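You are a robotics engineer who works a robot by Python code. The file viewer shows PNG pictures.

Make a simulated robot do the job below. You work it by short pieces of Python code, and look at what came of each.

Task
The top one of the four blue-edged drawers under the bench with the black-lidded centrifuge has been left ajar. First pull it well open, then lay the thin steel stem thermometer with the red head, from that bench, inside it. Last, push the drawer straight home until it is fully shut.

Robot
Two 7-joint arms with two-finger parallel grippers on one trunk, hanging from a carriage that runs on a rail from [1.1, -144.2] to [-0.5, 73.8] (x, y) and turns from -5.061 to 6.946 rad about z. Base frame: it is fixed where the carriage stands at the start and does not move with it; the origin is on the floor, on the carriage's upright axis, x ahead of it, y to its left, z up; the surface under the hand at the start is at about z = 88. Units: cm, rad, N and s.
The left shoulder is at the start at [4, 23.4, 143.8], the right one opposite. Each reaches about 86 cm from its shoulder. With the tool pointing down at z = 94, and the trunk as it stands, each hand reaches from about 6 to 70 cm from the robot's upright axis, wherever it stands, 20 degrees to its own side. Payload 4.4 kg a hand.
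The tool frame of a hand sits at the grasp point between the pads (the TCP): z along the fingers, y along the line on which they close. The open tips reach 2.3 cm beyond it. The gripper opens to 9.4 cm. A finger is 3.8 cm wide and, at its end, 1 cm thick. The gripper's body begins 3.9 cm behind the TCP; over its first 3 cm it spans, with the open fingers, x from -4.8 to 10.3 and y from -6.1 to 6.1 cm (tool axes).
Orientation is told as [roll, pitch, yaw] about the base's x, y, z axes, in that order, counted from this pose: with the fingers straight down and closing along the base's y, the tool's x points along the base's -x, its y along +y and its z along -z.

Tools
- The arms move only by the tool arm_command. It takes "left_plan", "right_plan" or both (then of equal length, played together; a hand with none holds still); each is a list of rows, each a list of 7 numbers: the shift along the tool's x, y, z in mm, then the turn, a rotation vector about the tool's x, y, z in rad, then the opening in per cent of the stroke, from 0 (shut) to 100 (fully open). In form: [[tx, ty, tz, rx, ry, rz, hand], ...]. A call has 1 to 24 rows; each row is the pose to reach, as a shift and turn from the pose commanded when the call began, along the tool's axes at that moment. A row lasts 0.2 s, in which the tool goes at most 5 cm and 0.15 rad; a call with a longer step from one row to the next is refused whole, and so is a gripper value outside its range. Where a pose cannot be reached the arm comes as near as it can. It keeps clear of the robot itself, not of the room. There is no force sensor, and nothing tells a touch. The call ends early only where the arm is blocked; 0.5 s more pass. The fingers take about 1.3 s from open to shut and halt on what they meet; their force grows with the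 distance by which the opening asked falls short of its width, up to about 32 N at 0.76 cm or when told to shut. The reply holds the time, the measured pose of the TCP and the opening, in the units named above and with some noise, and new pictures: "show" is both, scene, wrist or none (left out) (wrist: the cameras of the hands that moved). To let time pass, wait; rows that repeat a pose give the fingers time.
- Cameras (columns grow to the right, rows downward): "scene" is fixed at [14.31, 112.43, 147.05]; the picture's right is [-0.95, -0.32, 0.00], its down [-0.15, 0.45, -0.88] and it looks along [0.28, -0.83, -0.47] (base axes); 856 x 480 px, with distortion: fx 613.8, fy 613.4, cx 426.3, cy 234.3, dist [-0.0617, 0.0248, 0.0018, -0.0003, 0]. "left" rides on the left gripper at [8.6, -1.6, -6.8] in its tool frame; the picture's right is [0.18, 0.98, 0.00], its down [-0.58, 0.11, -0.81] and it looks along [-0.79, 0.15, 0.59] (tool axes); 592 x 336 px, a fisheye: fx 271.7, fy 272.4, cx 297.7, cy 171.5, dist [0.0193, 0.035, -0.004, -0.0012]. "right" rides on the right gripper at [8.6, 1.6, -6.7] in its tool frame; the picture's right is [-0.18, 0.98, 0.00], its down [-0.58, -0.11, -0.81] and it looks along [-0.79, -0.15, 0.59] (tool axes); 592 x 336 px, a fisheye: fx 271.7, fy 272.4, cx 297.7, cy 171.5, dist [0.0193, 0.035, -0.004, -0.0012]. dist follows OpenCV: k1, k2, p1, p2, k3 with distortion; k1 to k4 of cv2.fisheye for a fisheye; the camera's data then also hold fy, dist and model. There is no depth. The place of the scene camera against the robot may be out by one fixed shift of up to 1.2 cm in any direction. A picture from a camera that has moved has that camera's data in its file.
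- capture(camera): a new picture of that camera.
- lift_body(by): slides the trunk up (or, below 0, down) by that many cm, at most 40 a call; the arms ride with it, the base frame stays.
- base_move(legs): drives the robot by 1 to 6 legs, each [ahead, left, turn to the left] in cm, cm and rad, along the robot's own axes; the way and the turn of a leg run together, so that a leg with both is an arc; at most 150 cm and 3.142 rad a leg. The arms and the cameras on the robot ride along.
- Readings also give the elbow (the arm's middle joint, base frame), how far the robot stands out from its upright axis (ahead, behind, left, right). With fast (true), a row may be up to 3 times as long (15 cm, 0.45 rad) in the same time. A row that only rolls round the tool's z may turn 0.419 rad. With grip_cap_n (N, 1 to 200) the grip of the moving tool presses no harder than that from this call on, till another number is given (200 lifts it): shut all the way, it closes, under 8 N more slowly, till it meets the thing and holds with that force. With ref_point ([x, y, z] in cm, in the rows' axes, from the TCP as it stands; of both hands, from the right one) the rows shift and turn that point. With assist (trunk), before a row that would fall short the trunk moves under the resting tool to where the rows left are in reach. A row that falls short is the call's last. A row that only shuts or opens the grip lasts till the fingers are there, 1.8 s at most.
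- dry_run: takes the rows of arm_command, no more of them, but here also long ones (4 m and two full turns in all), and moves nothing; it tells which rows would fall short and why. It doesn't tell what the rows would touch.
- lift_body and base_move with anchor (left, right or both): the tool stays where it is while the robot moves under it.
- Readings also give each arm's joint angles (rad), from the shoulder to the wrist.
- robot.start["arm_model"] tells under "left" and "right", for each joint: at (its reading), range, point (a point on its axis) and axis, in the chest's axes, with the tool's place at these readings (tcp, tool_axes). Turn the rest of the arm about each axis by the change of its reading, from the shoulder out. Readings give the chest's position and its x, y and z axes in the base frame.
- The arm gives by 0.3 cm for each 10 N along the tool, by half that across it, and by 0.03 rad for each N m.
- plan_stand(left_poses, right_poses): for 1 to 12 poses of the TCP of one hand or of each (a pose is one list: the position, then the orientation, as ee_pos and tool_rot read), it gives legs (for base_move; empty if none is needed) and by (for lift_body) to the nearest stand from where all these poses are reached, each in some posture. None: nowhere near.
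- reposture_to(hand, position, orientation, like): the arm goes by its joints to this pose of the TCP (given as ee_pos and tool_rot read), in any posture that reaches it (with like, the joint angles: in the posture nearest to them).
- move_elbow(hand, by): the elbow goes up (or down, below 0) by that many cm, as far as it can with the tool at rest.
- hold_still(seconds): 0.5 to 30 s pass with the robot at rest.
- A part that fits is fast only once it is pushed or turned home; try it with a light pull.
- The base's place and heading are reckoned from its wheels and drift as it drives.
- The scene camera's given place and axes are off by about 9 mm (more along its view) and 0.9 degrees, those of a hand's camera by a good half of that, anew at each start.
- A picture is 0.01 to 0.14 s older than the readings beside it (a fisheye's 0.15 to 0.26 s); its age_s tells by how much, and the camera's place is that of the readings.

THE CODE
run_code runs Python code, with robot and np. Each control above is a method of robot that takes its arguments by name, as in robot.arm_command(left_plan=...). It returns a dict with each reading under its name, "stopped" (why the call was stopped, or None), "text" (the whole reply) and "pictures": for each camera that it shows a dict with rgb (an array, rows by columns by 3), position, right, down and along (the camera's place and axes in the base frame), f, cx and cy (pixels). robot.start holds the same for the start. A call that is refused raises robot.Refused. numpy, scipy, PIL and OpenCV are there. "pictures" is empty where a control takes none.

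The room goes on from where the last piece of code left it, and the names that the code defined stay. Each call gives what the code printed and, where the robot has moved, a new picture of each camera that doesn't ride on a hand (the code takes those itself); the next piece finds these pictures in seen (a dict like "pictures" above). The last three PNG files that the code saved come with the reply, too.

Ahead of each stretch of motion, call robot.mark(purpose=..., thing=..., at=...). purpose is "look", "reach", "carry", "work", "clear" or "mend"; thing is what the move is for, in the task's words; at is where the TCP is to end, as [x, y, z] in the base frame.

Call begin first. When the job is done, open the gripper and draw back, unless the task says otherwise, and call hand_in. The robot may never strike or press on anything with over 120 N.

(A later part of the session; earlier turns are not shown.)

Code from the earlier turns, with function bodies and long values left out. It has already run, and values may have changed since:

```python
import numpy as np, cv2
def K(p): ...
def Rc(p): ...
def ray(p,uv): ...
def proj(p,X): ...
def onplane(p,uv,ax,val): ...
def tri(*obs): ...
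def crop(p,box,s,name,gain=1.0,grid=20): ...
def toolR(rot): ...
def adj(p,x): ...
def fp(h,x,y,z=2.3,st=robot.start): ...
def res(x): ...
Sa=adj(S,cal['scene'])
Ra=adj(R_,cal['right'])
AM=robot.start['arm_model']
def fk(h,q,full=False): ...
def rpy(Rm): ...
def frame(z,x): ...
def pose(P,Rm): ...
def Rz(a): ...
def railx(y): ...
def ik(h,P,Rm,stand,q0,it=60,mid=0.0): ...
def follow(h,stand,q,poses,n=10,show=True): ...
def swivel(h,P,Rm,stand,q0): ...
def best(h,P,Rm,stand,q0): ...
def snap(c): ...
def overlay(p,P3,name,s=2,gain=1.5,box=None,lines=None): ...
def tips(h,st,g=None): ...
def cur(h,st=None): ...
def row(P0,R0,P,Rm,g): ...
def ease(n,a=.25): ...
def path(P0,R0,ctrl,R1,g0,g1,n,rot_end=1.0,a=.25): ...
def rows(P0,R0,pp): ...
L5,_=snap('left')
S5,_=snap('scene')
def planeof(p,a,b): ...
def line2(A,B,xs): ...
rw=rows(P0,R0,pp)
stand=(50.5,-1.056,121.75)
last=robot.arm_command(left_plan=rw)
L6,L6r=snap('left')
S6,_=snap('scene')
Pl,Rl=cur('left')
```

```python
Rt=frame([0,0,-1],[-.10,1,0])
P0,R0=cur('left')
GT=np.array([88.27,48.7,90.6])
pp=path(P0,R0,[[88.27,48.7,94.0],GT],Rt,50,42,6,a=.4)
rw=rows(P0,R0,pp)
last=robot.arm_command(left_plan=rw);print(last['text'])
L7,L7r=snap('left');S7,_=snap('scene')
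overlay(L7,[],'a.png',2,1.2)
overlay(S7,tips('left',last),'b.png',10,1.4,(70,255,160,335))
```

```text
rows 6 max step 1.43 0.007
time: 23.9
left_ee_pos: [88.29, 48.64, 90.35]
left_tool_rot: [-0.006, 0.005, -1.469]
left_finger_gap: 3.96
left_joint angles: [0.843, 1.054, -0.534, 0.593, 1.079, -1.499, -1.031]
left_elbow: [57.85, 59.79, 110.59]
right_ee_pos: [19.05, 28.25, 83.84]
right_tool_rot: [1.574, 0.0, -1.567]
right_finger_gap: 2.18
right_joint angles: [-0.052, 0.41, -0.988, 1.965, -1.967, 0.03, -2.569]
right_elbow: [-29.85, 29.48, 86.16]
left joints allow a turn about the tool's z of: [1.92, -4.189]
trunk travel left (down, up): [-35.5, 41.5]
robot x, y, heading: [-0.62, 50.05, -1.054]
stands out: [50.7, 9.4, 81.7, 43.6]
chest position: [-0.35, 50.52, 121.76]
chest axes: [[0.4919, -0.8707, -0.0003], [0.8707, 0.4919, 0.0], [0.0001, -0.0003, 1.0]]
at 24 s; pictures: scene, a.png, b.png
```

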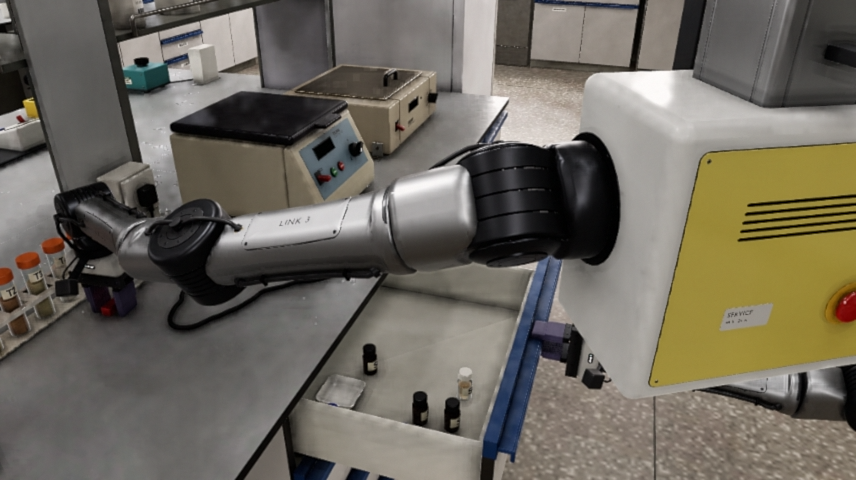

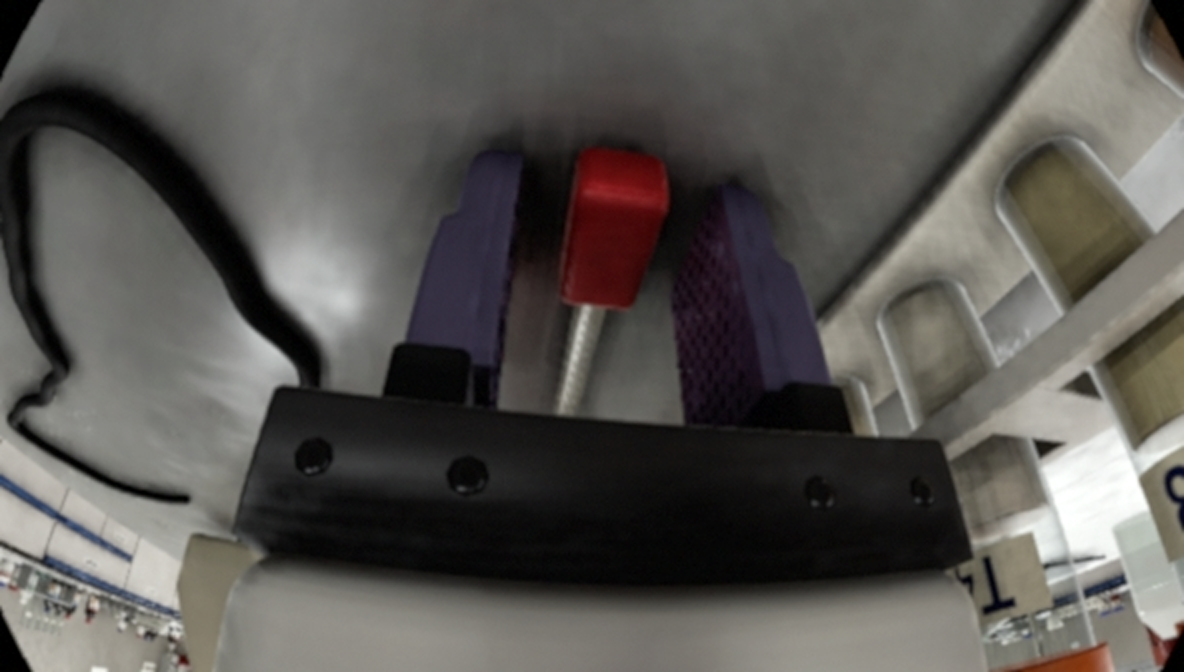

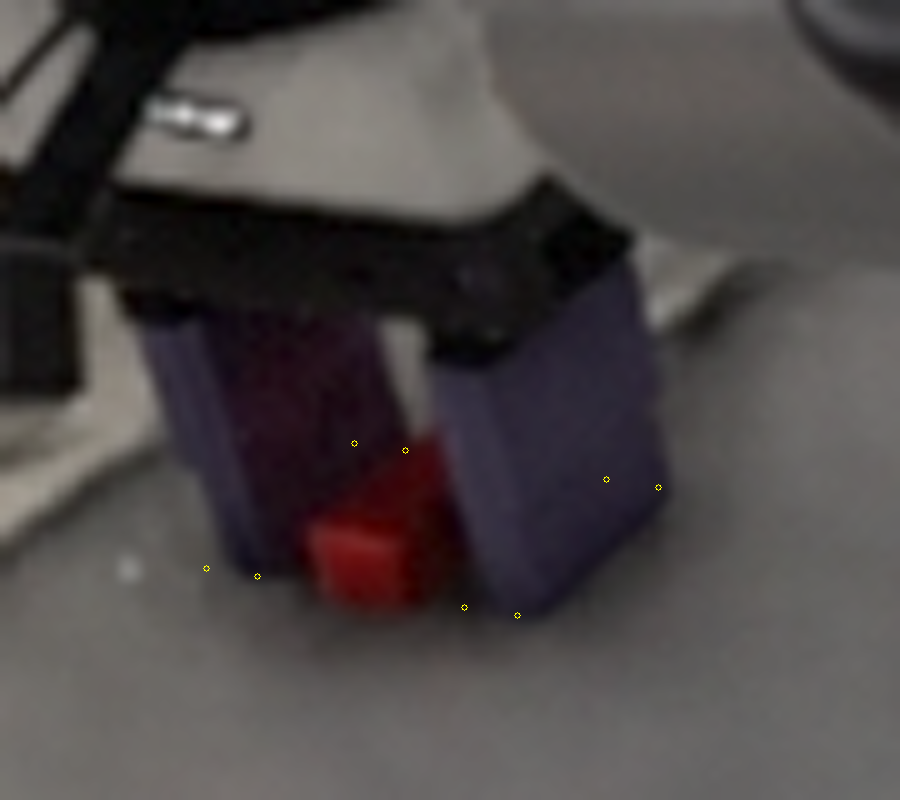

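```python
print('bottom front edge',tri((L6,(325,43)),(L7,(310,75))))
print('top far corner',tri((L6,(329.5,103.3)),(L7,(315.5,154.5))),tri((L6,(304,100.5)),(L7,(281.5,150.5))))
last=robot.arm_command(left_plan=[[0,0,-1.5,0,0,0,36],[0,0,-1.5,0,0,0,0]],grip_cap_n=20);print(last['text'])
L8,L8r=snap('left');overlay(L8,[],'a.png',2,1.2)
Pg,Rg=cur('left')
```

```text
bottom front edge (array([88.27, 50.06, 86.6 ]), [np.float64(0.05), np.float64(0.05)])
top far corner (array([89.49, 46.89, 88.5 ]), [np.float64(0.07), np.float64(0.07)]) (array([87.85, 46.54, 88.34]), [np.float64(0.05), np.float64(0.05)])
time: 25.3
left_ee_pos: [88.45, 48.55, 90.61]
left_tool_rot: [-0.006, 0.007, -1.469]
left_finger_gap: 1.7
left_joint angles: [0.855, 1.051, -0.538, 0.581, 1.072, -1.501, -1.038]
left_elbow: [57.55, 59.29, 110.77]
right_ee_pos: [19.05, 28.25, 83.84]
right_tool_rot: [1.574, 0.0, -1.567]
right_finger_gap: 2.18
right_joint angles: [-0.052, 0.41, -0.988, 1.965, -1.967, 0.03, -2.569]
right_elbow: [-29.85, 29.48, 86.16]
left joints allow a turn about the tool's z of: [1.92, -4.189]
trunk travel left (down, up): [-35.5, 41.5]
robot x, y, heading: [-0.62, 50.05, -1.054]
stands out: [50.8, 9.4, 81.8, 43.6]
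chest position: [-0.34, 50.51, 121.76]
chest axes: [[0.4919, -0.8707, -0.0002], [0.8707, 0.4919, 0.0], [0.0, -0.0002, 1.0]]
at 25 s; pictures: scene, a.png
```

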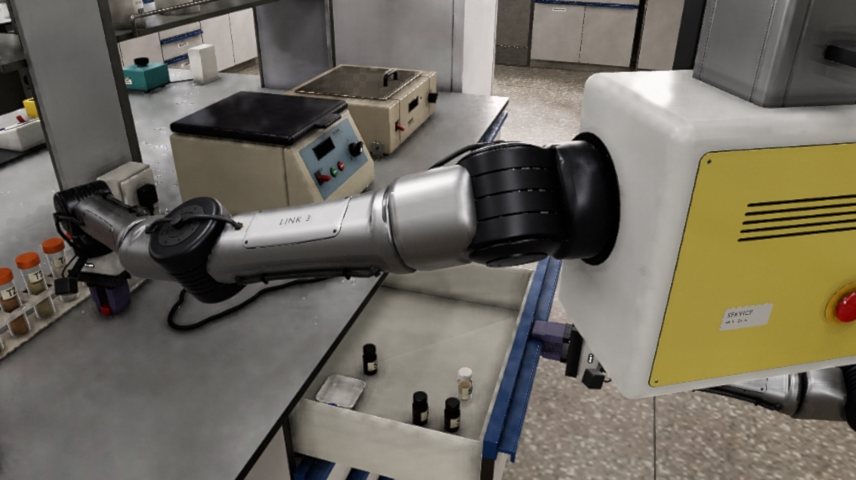

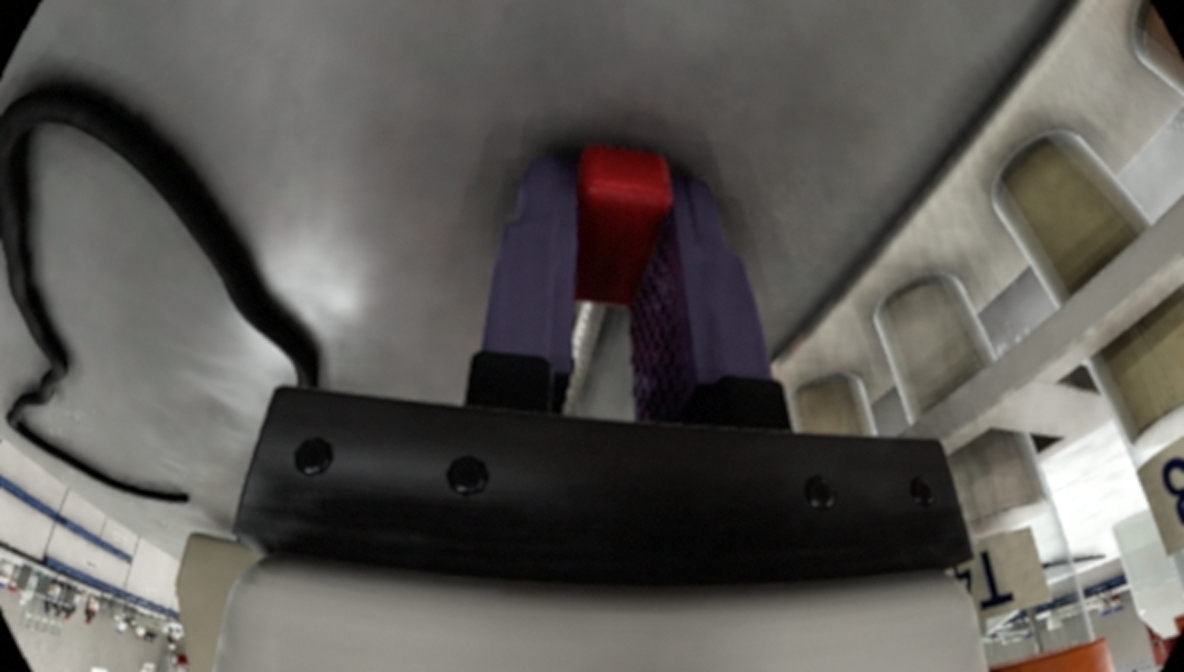

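```python
Rp=frame([0,0,-1],[-.04,1,0])
def sim(h,pp,q,verbose=False):
    em=0;lo,hi=np.array(AM[h]['range']).T;mm=9
    for P,Rm,g in pp:
        q,e,Pj=ik(h,P,Rm,stand,q);em=max(em,e);mm=min(mm,np.min(np.r_[q-lo,hi-q]))
        if verbose: print(P,q,round(e,2),Pj[3].round(0))
    return q,round(em,2),round(mm,2),Pj[3].round(1)
P0,R0=cur('left');q0=np.array(last['left_joint angles'])
for ctrl in ([[88.4,48.6,102],[60,50,97],[40,38,101],[40,29,86]],
             [[88.4,48.6,102],[55,54,95],[42,48,96],[40,29,88]],
             [[88.4,48.6,102],[50,54,95],[38,50,96],[40,36,86]],
             [[88.4,48.6,102],[50,54,96],[40,46,98],[40,40,84]]):
    pp=path(P0,R0,ctrl,Rp,0,0,22)
    q,em,mm,el=sim('left',pp,q0);print(ctrl[-1],em,mm,el)
    pp2=path(pp[-1][0],Rp,[[40,29,80],[40,29,74]],Rp,0,0,10)
    print('   ',sim('left',pp2,q))
s=swivel('left',[40,29,74],Rp,stand,q)
for qq,Pj in s[::2]: print(qq,Pj[3].round(0))
```

```text
[40, 29, 86] 0.02 0.14 [49.9 59.7 96.5]
    (array([ 0.28,  0.71, -0.8 ,  1.87,  0.69, -1.54,  0.32]), np.float64(0.02), np.float64(0.21), array([46.9, 60.8, 93.7]))
[40, 29, 88] 0.02 0.1 [49.5 59.2 96.1]
    (array([ 0.25,  0.69, -0.75,  1.87,  0.67, -1.56,  0.29]), np.float64(0.02), np.float64(0.13), array([46.1, 61. , 93. ]))
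[40, 36, 86] 0.66 0.02 [50.7 66.7 98.9]
    (array([ 0.26,  0.7 , -0.77,  1.87,  0.67, -1.55,  0.3 ]), np.float64(0.0), np.float64(0.23), array([46.4, 60.9, 93.2]))
[40, 40, 84] 0.1 0.02 [ 50.1  71.1 100.2]
    (array([ 0.23,  0.67, -0.72,  1.87,  0.65, -1.58,  0.27]), np.float64(0.0), np.float64(0.19), array([45.5, 61.1, 92.5]))
[ 1.49  0.61 -2.53  1.87  1.05 -0.67  1.07] [ 55.  41. 117.]
[ 1.41  0.69 -2.38  1.87  1.04 -0.78  0.98] [ 56.  44. 115.]
[ 1.3   0.76 -2.22  1.87  1.03 -0.88  0.9 ] [ 56.  47. 112.]
[ 1.19  0.81 -2.05  1.87  1.   -0.97  0.83] [ 56.  49. 110.]
[ 1.06  0.85 -1.88  1.87  0.98 -1.05  0.76] [ 56.  51. 108.]
[ 0.94  0.87 -1.71  1.87  0.95 -1.13  0.7 ] [ 56.  53. 106.]
[ 0.81  0.87 -1.54  1.87  0.91 -1.21  0.64] [ 55.  55. 104.]
[ 0.68  0.86 -1.37  1.87  0.87 -1.28  0.57] [ 54.  57. 101.]
[ 0.55  0.84 -1.2   1.87  0.83 -1.36  0.51] [52. 58. 99.]
[ 0.43  0.8  -1.03  1.87  0.78 -1.43  0.43] [50. 59. 97.]
[ 0.32  0.74 -0.87  1.87  0.72 -1.51  0.35] [48. 60. 95.]
[ 0.23  0.67 -0.71  1.87  0.65 -1.58  0.26] [45. 61. 92.]
[ 0.14  0.58 -0.57  1.87  0.57 -1.65  0.16] [42. 62. 90.]
[ 0.08  0.48 -0.43  1.87  0.47 -1.72  0.05] [39. 62. 88.]
[ 0.03  0.37 -0.31  1.87  0.37 -1.77 -0.08] [35. 61. 87.]
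[ 0.    0.26 -0.2   1.87  0.26 -1.81 -0.21] [31. 60. 85.]
[-0.01  0.14 -0.09  1.87  0.14 -1.84 -0.34] [28. 59. 85.]
[-0.02  0.02  0.01  1.87  0.02 -1.85 -0.48] [24. 57. 84.]
[-0.01 -0.09  0.11  1.87 -0.1  -1.84 -0.62] [21. 55. 84.]
[ 0.01 -0.21  0.22  1.87 -0.21 -1.82 -0.75] [17. 52. 85.]
[ 0.04 -0.32  0.33  1.87 -0.33 -1.79 -0.88] [15. 49. 86.]
at 25 s; pictures: none, as the robot has not moved
```

```python
A1=np.array([41.0,34.0,92.0])
pp=path(P0,R0,[[88.4,48.6,101],[70,51,96],[48,45,98],A1],Rp,0,0,20)
print(sim('left',pp,q0,True))
rw=rows(P0,R0,pp)
print(robot.dry_run(left_plan=rw)['text'])
```

```text
[88.44 48.55 90.98] [ 0.86  1.05 -0.54  0.59  1.07 -1.51 -1.04] 0.0 [ 58.  60. 111.]
[88.28 48.58 92.07] [ 0.85  1.08 -0.53  0.64  1.08 -1.54 -1.01] 0.0 [ 58.  60. 111.]
[87.53 48.66 93.74] [ 0.8   1.12 -0.51  0.76  1.12 -1.58 -0.95] 0.0 [ 58.  62. 111.]
[85.57 48.79 95.39] [ 0.67  1.2  -0.46  0.95  1.2  -1.6  -0.85] 0.01 [ 58.  66. 112.]
[82.44 48.86 96.48] [ 0.5   1.3  -0.41  1.17  1.31 -1.58 -0.71] 0.01 [ 57.  69. 113.]
[78.79 48.78 97.02] [ 0.31  1.41 -0.36  1.37  1.43 -1.51 -0.57] 0.01 [ 57.  72. 116.]
[75.11 48.54 97.22] [ 0.14  1.55 -0.35  1.54  1.55 -1.37 -0.46] 0.01 [ 56.  74. 120.]
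[71.44 48.14 97.24] [ 0.05  1.68 -0.4   1.69  1.64 -1.22 -0.35] 0.01 [ 56.  75. 125.]
[67.8  47.57 97.14] [ 0.04  1.75 -0.46  1.83  1.65 -1.13 -0.25] 0.02 [ 56.  75. 127.]
[64.18 46.84 96.95] [ 0.04  1.77 -0.48  1.95  1.61 -1.1  -0.13] 0.01 [ 55.  75. 128.]
[60.61 45.93 96.7 ] [ 0.03  1.77 -0.47  2.06  1.55 -1.1  -0.  ] 0.01 [ 56.  74. 128.]
[57.1  44.82 96.37] [ 0.    1.73 -0.42  2.16  1.48 -1.14  0.12] 0.01 [ 56.  74. 126.]
[53.68 43.5  95.96] [-0.02  1.62 -0.33  2.24  1.39 -1.26  0.23] 0.02 [ 56.  74. 123.]
[50.38 41.93 95.44] [ 0.01  1.41 -0.27  2.31  1.28 -1.49  0.31] 0.0 [ 56.  74. 115.]
[47.26 40.08 94.78] [ 0.13  1.24 -0.33  2.35  1.2  -1.67  0.37] 0.01 [ 55.  72. 109.]
[44.68 38.13 94.  ] [ 0.22  1.11 -0.42  2.36  1.13 -1.77  0.43] 0.0 [ 54.  69. 105.]
[42.89 36.43 93.23] [ 0.28  1.02 -0.48  2.36  1.08 -1.83  0.46] 0.0 [ 53.  67. 102.]
[41.78 35.11 92.59] [ 0.31  0.96 -0.53  2.34  1.05 -1.86  0.48] 0.0 [ 53.  65. 101.]
[41.18 34.28 92.15] [ 0.33  0.93 -0.56  2.33  1.02 -1.88  0.48] 0.0 [ 52.  64. 100.]
[41. 34. 92.] [ 0.34  0.92 -0.56  2.32  1.02 -1.88  0.48] 0.0 [ 52.  64. 100.]
(array([ 0.34,  0.92, -0.56,  2.32,  1.02, -1.88,  0.48]), np.float64(0.02), np.float64(0.13), array([52.2, 63.6, 99.8]))
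rows 20 max step 3.69 0.004
every row is in reach
at 25 s; pictures: scene
```

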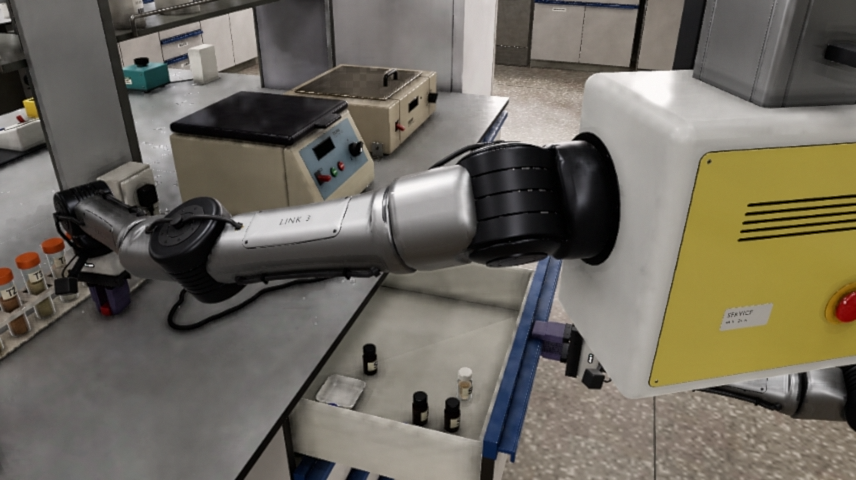

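```python
A1=np.array([41.5,34.5,92.5])
pp=path(P0,R0,[[88.4,48.6,101],[70,51,96],[48,45,98],A1],Rp,0,0,20)
rw=rows(P0,R0,pp)
robot.mark(purpose='carry',thing='stem thermometer with the red head',at=[40,29,74])
last=robot.arm_command(left_plan=rw);print(last['text'])
L9,L9r=snap('left');S9,_=snap('scene');R9,_=snap('right')
overlay(L9,[],'a.png',2,1.2);overlay(R9,[],'b.png',2,1.2)
```

```text
rows 20 max step 3.64 0.004
time: 29.7
left_ee_pos: [41.45, 34.53, 92.45]
left_tool_rot: [0.005, -0.004, -1.527]
left_finger_gap: 1.7
left_joint angles: [0.414, 1.009, -0.672, 2.337, 1.065, -1.791, 0.538]
left_elbow: [53.96, 63.92, 103.06]
right_ee_pos: [19.05, 28.25, 83.84]
right_tool_rot: [1.574, 0.0, -1.567]
right_finger_gap: 2.19
right_joint angles: [-0.056, 0.41, -0.984, 1.967, -1.965, 0.031, -2.573]
right_elbow: [-29.72, 29.86, 86.44]
left joints allow a turn about the tool's z of: [3.665, -2.618]
trunk travel left (down, up): [-35.5, 41.5]
robot x, y, heading: [-0.62, 50.05, -1.054]
stands out: [39.7, 9.4, 62.1, 43.5]
chest position: [-0.33, 50.51, 121.72]
chest axes: [[0.4919, -0.8707, -0.0001], [0.8707, 0.4919, 0.0001], [0.0, -0.0001, 1.0]]
at 30 s; pictures: scene, a.png, b.png
```

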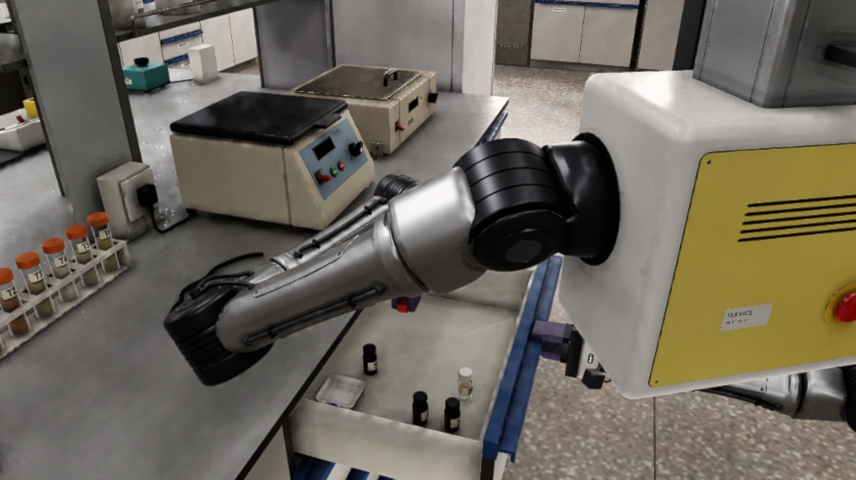

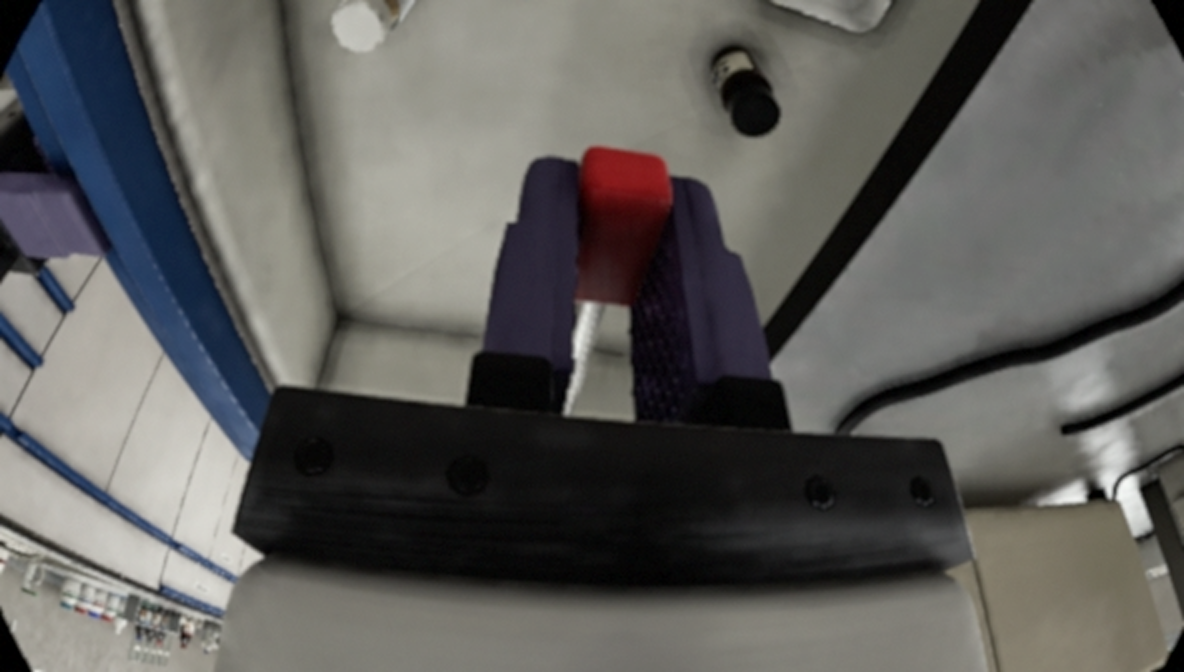

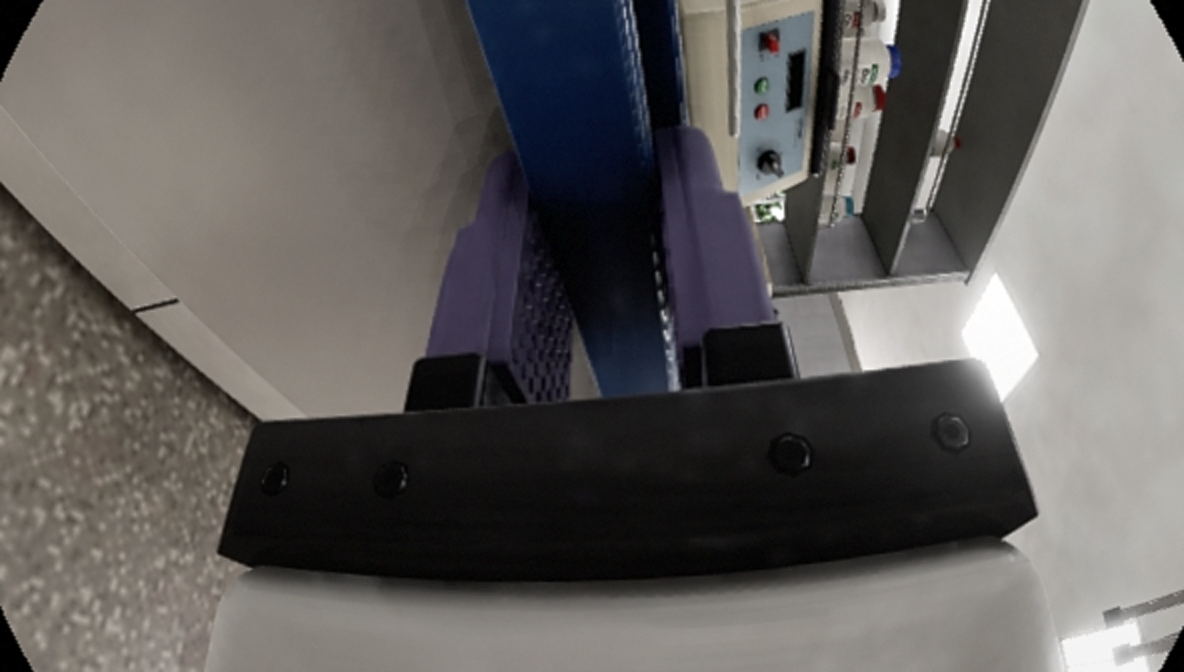

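```python
crop(L9,(150,0,460,190),4,'a.png',1.2,20)
crop(R9,(340,0,400,100),10,'b.png',1.2,10)
crop(S9,(305,335,485,440),7,'c.png',1.2,10)
print('cap',tri((S9,(368.5,346.5)),(L5,(219.5,88)),(L9,(377.5,57))))
print('white cap',tri((S9,(464.7,371.5)),(L9,(178.5,13))))
print('vial base',tri((S9,(369.3,371)),(L5,(229.5,61.5)),(L9,(367,33))))
print('corner',tri((S5,(517.5,310)),(L5,(51.5,116)),(L9,(169.5,158.5))),tri((L5,(51.5,116)),(L9,(169.5,158.5))))
print('tip',onplane(R9,(367,68),0,42.3))
q=np.array(last['left_joint angles']);P0,R0=cur('left')
for qq,Pj in swivel('left',P0,R0,stand,q)[::2]:
    print(Pj[3].round(0),sim('left',path(P0,R0,[[40,29,88],[40,29,74]],Rp,0,0,12),qq))
```

```text
cap (array([49.51, 32.17, 77.12]), [np.float64(0.21), np.float64(0.22), np.float64(0.11)])
white cap (array([31.33, 32.97, 76.99]), [np.float64(0.11), np.float64(0.11)])
vial base (array([49.67, 32.03, 71.29]), [np.float64(0.24), np.float64(0.18), np.float64(0.06)])
corner (array([26.6 ,  7.03, 73.31]), [np.float64(0.16), np.float64(0.26), np.float64(0.32)]) (array([25.59,  4.53, 71.51]), [np.float64(0.25), np.float64(0.25)])
tip [42.3  15.71 90.4 ]
[ 59.  54. 128.] (array([ 1.45,  0.65, -2.45,  1.87,  1.05, -0.72,  1.02]), np.float64(0.02), np.float64(0.04), array([ 55.5,  42.6, 115.6]))
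[ 59.  56. 125.] (array([ 1.39,  0.71, -2.35,  1.87,  1.04, -0.8 ,  0.96]), np.float64(0.02), np.float64(0.18), array([ 56.1,  44.5, 114.1]))
[ 60.  58. 122.] (array([ 1.31,  0.76, -2.23,  1.87,  1.03, -0.87,  0.9 ]), np.float64(0.02), np.float64(0.18), array([ 56.4,  46.5, 112.4]))
[ 60.  59. 120.] (array([ 1.22,  0.8 , -2.1 ,  1.87,  1.01, -0.95,  0.85]), np.float64(0.02), np.float64(0.18), array([ 56.5,  48.5, 110.6]))
[ 59.  60. 118.] (array([ 1.11,  0.84, -1.95,  1.87,  0.99, -1.02,  0.79]), np.float64(0.02), np.float64(0.18), array([ 56.3,  50.5, 108.7]))
[ 59.  61. 116.] (array([ 1.  ,  0.86, -1.8 ,  1.87,  0.96, -1.09,  0.73]), np.float64(0.02), np.float64(0.18), array([ 55.9,  52.3, 106.8]))
[ 59.  62. 114.] (array([ 0.88,  0.87, -1.64,  1.87,  0.93, -1.16,  0.67]), np.float64(0.02), np.float64(0.18), array([ 55.3,  54. , 104.8]))
[ 58.  62. 113.] (array([ 0.76,  0.87, -1.48,  1.87,  0.9 , -1.23,  0.62]), np.float64(0.02), np.float64(0.18), array([ 54.4,  55.5, 102.8]))
[ 58.  63. 111.] (array([ 0.65,  0.86, -1.32,  1.87,  0.86, -1.3 ,  0.56]), np.float64(0.02), np.float64(0.18), array([ 53.2,  57. , 100.8]))
[ 57.  63. 108.] (array([ 0.53,  0.83, -1.17,  1.87,  0.82, -1.37,  0.5 ]), np.float64(0.02), np.float64(0.18), array([51.8, 58.2, 98.8]))
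[ 56.  64. 106.] (array([ 0.43,  0.8 , -1.02,  1.87,  0.78, -1.43,  0.43]), np.float64(0.02), np.float64(0.18), array([50.2, 59.4, 96.9]))
[ 54.  64. 103.] (array([ 0.34,  0.75, -0.89,  1.87,  0.73, -1.5 ,  0.36]), np.float64(0.02), np.float64(0.18), array([48.3, 60.3, 94.9]))
[ 52.  64. 100.] (array([ 0.26,  0.69, -0.76,  1.87,  0.67, -1.56,  0.29]), np.float64(0.02), np.float64(0.12), array([46.3, 61. , 93.1]))
at 30 s; pictures: a.png, b.png, c.png
```

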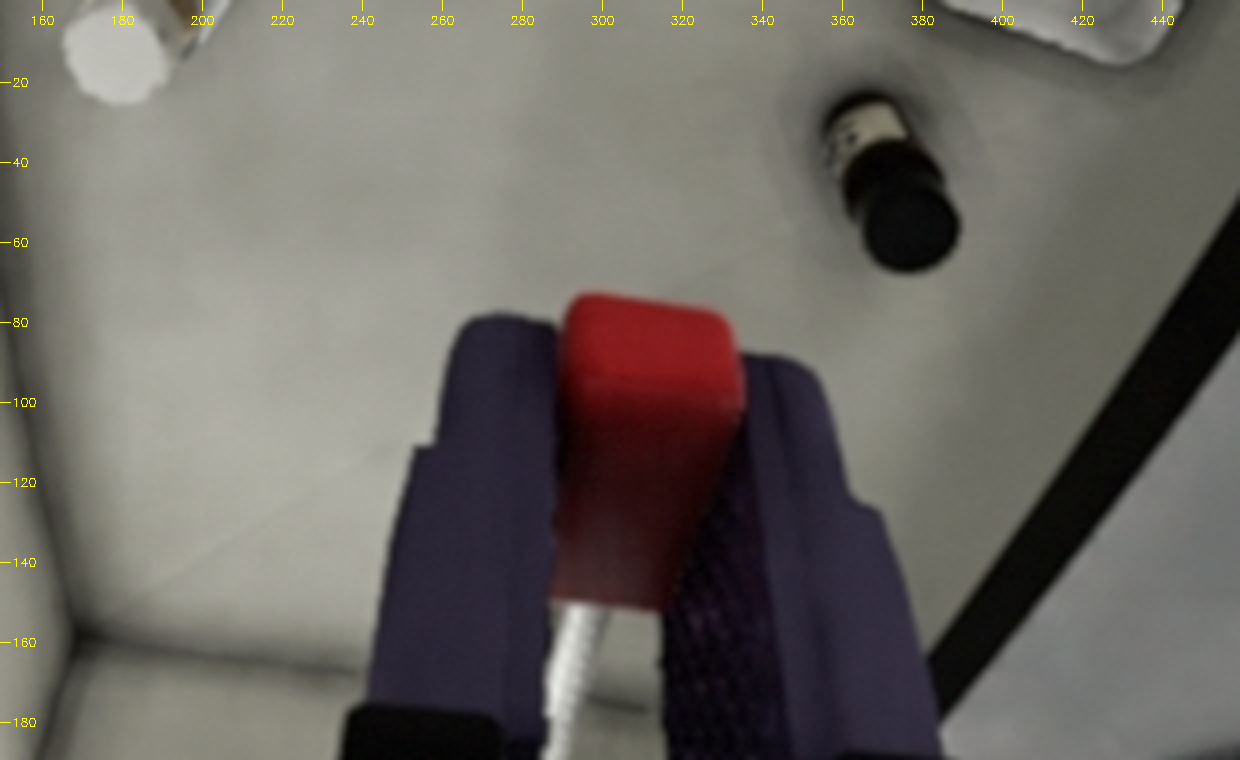

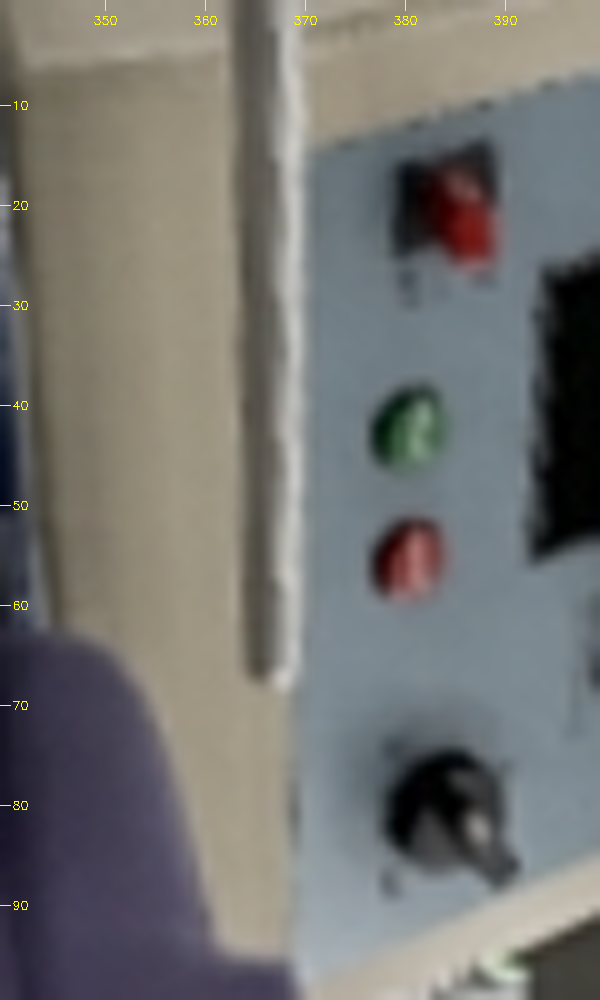

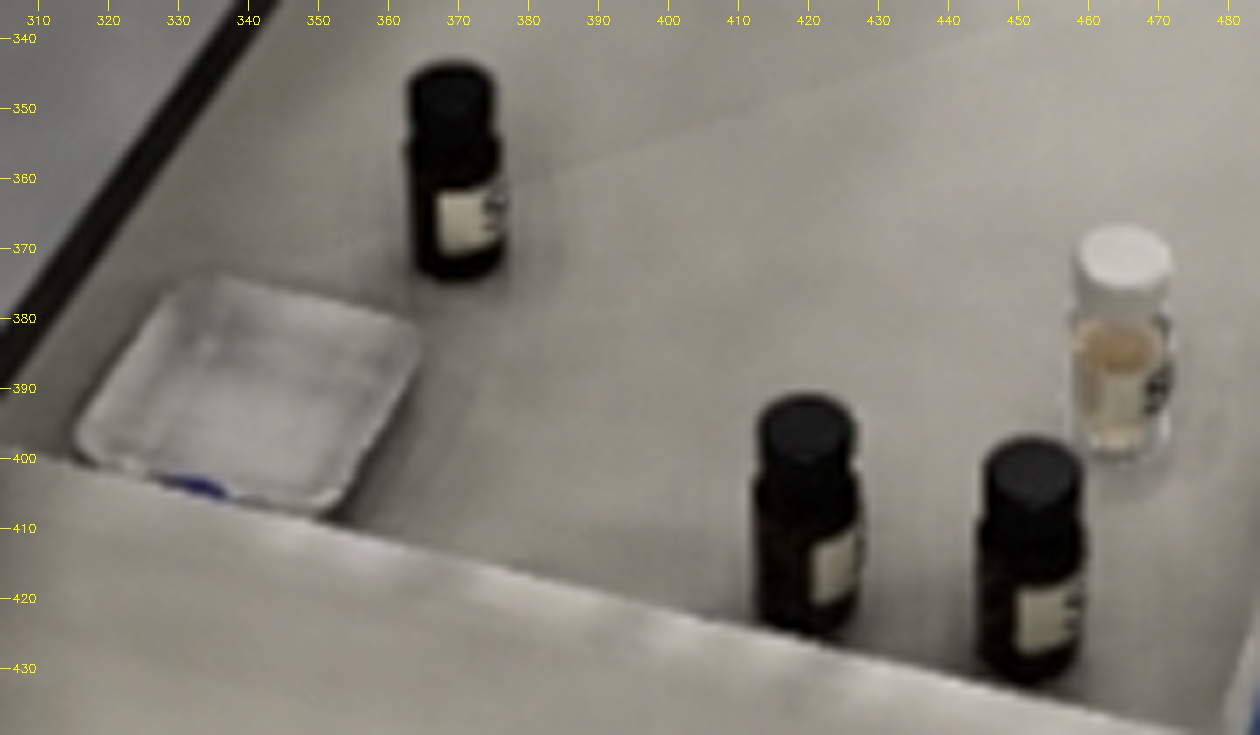

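```python
last=robot.move_elbow(hand='left',by=13);print(last['text'])
P0,R0=cur('left');q=np.array(last['left_joint angles'])
pp=path(P0,R0,[[40,29,88],[40,29,84],[40,29,75.6]],Rp,0,0,11,a=.35)
s_=sim('left',pp,q);print(s_)
rw=rows(P0,R0,pp)
d=robot.dry_run(left_plan=rw);print(d['text'])
if s_[3][2]>103 and 'every row' in d['text']:
    last=robot.arm_command(left_plan=rw);print(last['text'])
    L10,L10r=snap('left');S10,_=snap('scene')
    overlay(L10,[],'a.png',2,1.2);crop(S10,(330,280,500,440),6,'b.png',1.3,10)
```

```text
time: 31.6
left_ee_pos: [41.42, 34.57, 92.44]
left_tool_rot: [0.004, -0.004, -1.527]
left_finger_gap: 1.7
left_joint angles: [1.196, 1.183, -1.609, 2.337, 1.192, -1.396, 0.723]
left_elbow: [58.93, 61.22, 115.26]
right_ee_pos: [19.04, 28.25, 83.84]
right_tool_rot: [1.574, 0.0, -1.567]
right_finger_gap: 2.19
right_joint angles: [-0.052, 0.412, -0.988, 1.969, -2.059, 0.031, -2.477]
right_elbow: [-29.94, 29.25, 86.41]
trunk travel left (down, up): [-35.5, 41.5]
robot x, y, heading: [-0.62, 50.05, -1.054]
stands out: [39.4, 9.4, 63.6, 43.6]
chest position: [-0.35, 50.52, 121.66]
chest axes: [[0.4919, -0.8707, -0.0003], [0.8707, 0.4919, 0.0], [0.0001, -0.0003, 1.0]]
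(array([ 0.97,  0.89, -1.72,  1.91,  0.96, -1.15,  0.71]), np.float64(0.02), np.float64(0.18), array([ 56. ,  53.4, 106.6]))
rows 11 max step 2.61 0.001
every row is in reach
time: 34.3
left_ee_pos: [39.66, 28.87, 75.68]
left_tool_rot: [0.001, -0.001, -1.536]
left_finger_gap: 1.7
left_joint angles: [0.974, 0.881, -1.724, 1.909, 0.962, -1.155, 0.714]
left_elbow: [55.95, 53.38, 106.67]
right_ee_pos: [19.04, 28.26, 83.84]
right_tool_rot: [1.574, 0.0, -1.567]
right_finger_gap: 2.17
right_joint angles: [-0.047, 0.414, -0.995, 1.963, -2.032, 0.023, -2.501]
right_elbow: [-29.6, 29.39, 86.42]
left joints allow a turn about the tool's z of: [4.014, -2.443]
trunk travel left (down, up): [-35.5, 41.5]
robot x, y, heading: [-0.62, 50.05, -1.054]
stands out: [43.5, 9.4, 57.7, 43.7]
chest position: [-0.33, 50.47, 121.84]
chest axes: [[0.4919, -0.8707, -0.0002], [0.8707, 0.4919, 0.0], [0.0001, -0.0002, 1.0]]
at 34 s; pictures: scene, a.png, b.png
```

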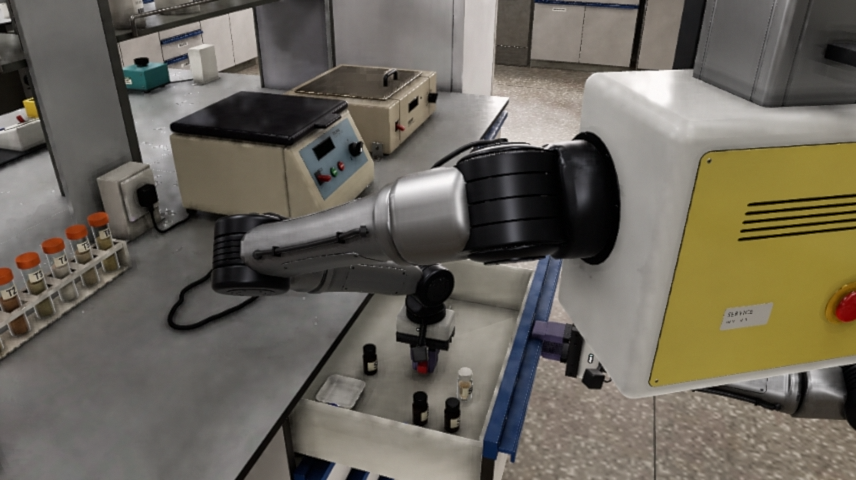

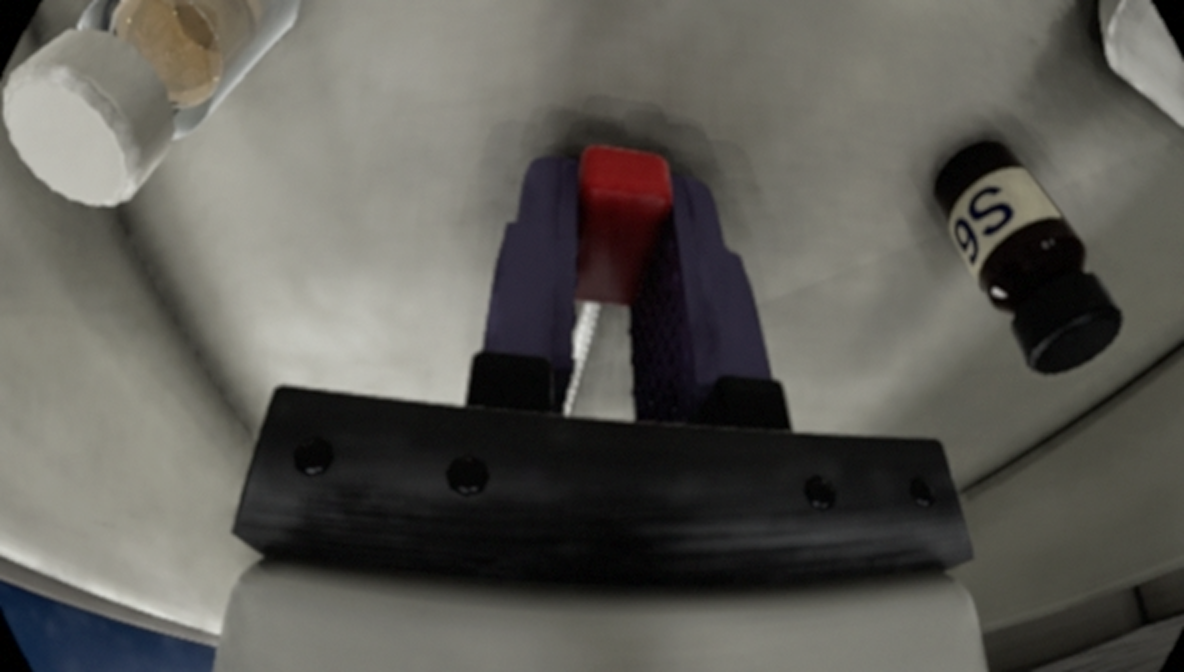

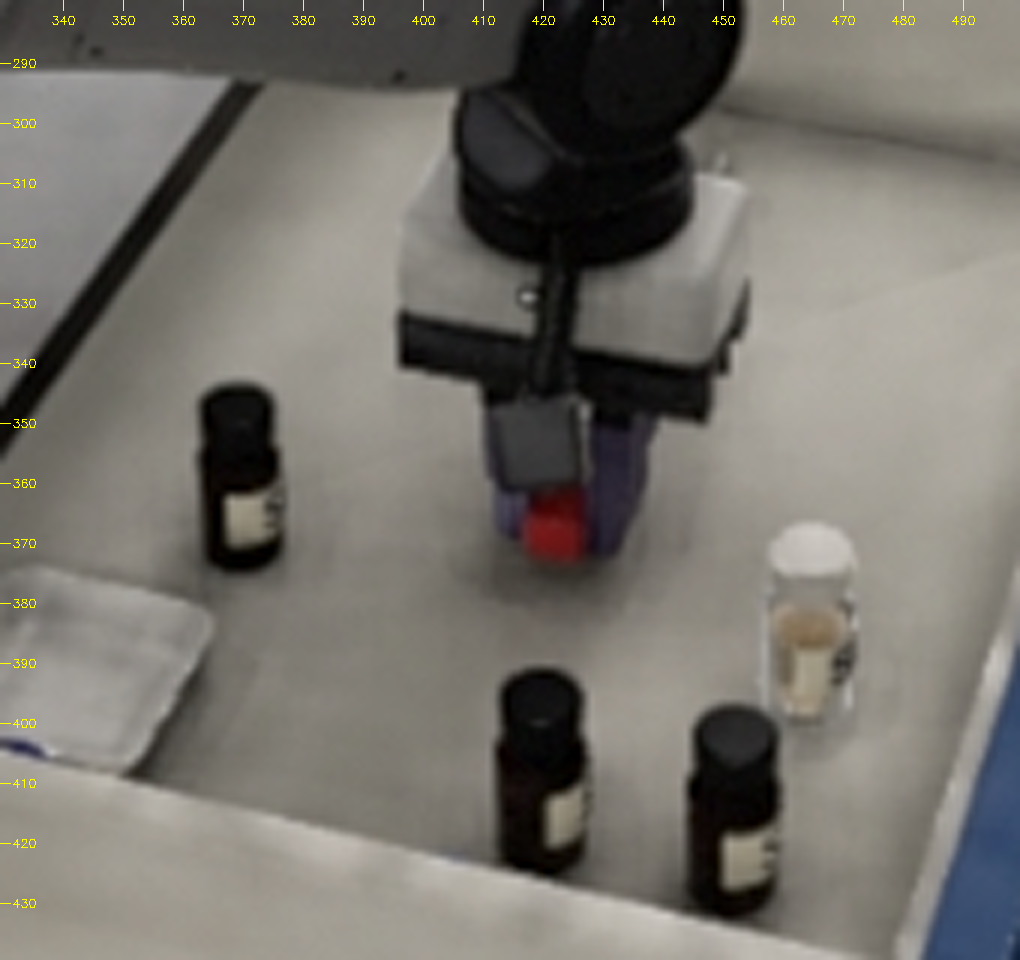

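```python
cap,e=tri((L9,(377.5,57)),(L10,(538,170)),(L5,(219.5,88)));print('cap',cap,e)
print('cap S',tri((S10,(368.8,346.8)),(L10,(538,170))))
ang=np.linspace(0,2*np.pi,36)
pt=[]
for z in (71.0,72.0): pt+=[[cap[0]+1.1*np.cos(a),cap[1]+1.1*np.sin(a),z] for a in ang]
pt+=[[cap[0]+1.05*np.cos(a),cap[1]+1.05*np.sin(a),cap[2]] for a in ang]
overlay(L10,pt,'a.png',7,2.0,(440,50,580,200))
print('head in scene',proj(S10,[fp('left',1.7,0,2.65,last),fp('left',1.7,0,1.0,last)]))
```

```text
cap [49.57 32.29 77.23] [np.float64(0.17), np.float64(0.06), np.float64(0.13)]
cap S (array([49.09, 32.49, 77.5 ]), [np.float64(0.01), np.float64(0.01)])
head in scene [[422.38 370.61]
 [422.46 363.53]]
at 34 s; pictures: a.png
```

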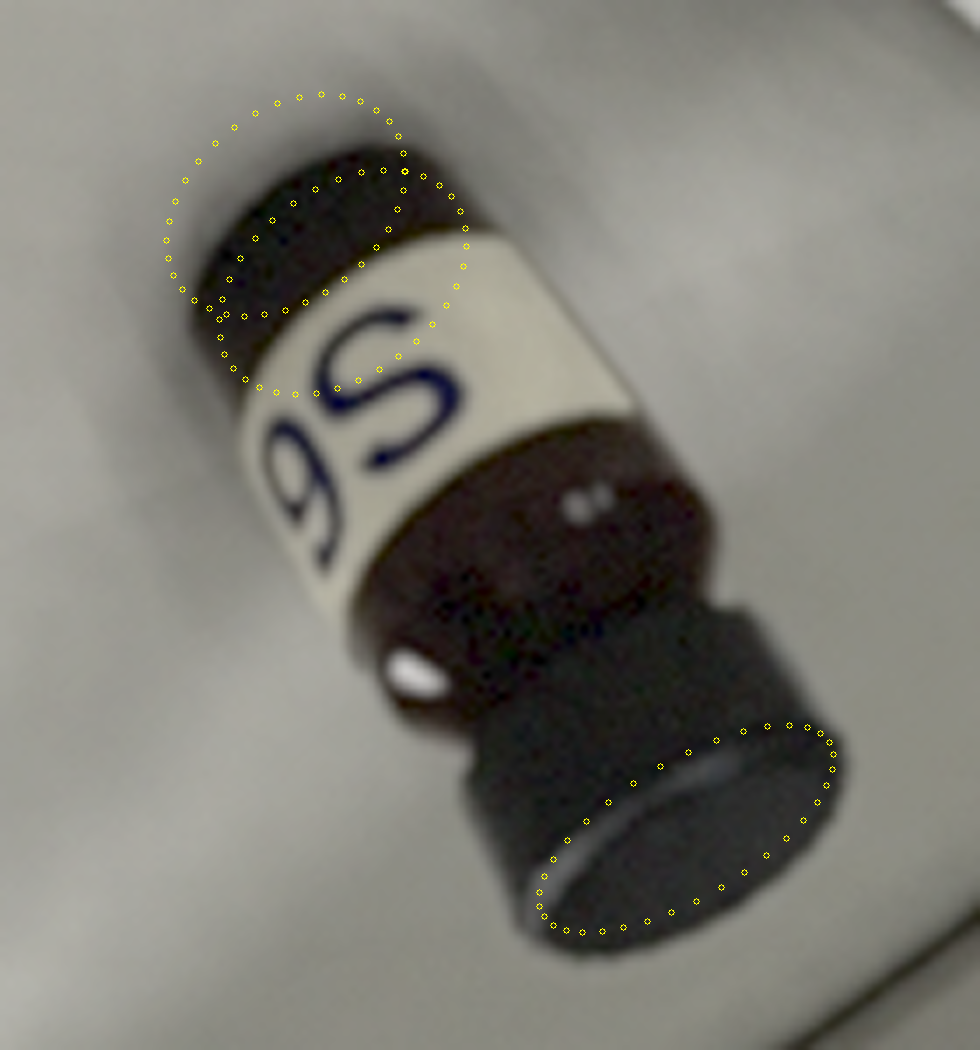

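```python
last=robot.arm_command(left_plan=[[0,0,5,0,0,0,0],[0,0,11,0,0,0,0],[0,0,14,0,0,0,0]]);print(last['left_ee_pos'],last['left_finger_gap'],last['stopped'])
L11,_=snap('left');overlay(L11,[],'a.png',2,1.2)
robot.mark(purpose='clear',thing='stem thermometer with the red head',at=[42,33,94])
last=robot.arm_command(left_plan=[[0,0,0,0,0,0,40]]);print(last['text'])
L12,_=snap('left');S12,_=snap('scene')
overlay(L12,[],'b.png',2,1.2);crop(S12,(330,280,500,440),6,'c.png',1.3,10)
```

```text
[39.9, 28.87, 74.5] 1.7 None
time: 36.0
left_ee_pos: [39.84, 28.98, 74.21]
left_tool_rot: [0.002, 0.004, -1.535]
left_finger_gap: 3.78
left_joint angles: [0.953, 0.866, -1.728, 1.869, 0.953, -1.133, 0.702]
left_elbow: [55.78, 52.74, 105.89]
right_ee_pos: [18.97, 28.35, 83.88]
right_tool_rot: [1.572, 0.0, -1.565]
right_finger_gap: 2.18
right_joint angles: [-0.049, 0.415, -0.995, 1.965, -2.032, 0.024, -2.501]
right_elbow: [-29.75, 29.15, 86.41]
left joints allow a turn about the tool's z of: [4.014, -3.665]
trunk travel left (down, up): [-35.5, 41.5]
robot x, y, heading: [-0.62, 50.05, -1.054]
stands out: [43.7, 9.4, 57.3, 43.7]
chest position: [-0.3, 50.48, 121.84]
chest axes: [[0.4919, -0.8707, -0.0001], [0.8707, 0.4919, 0.0003], [-0.0002, -0.0003, 1.0]]
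at 36 s; pictures: scene, a.png, b.png, c.png
```

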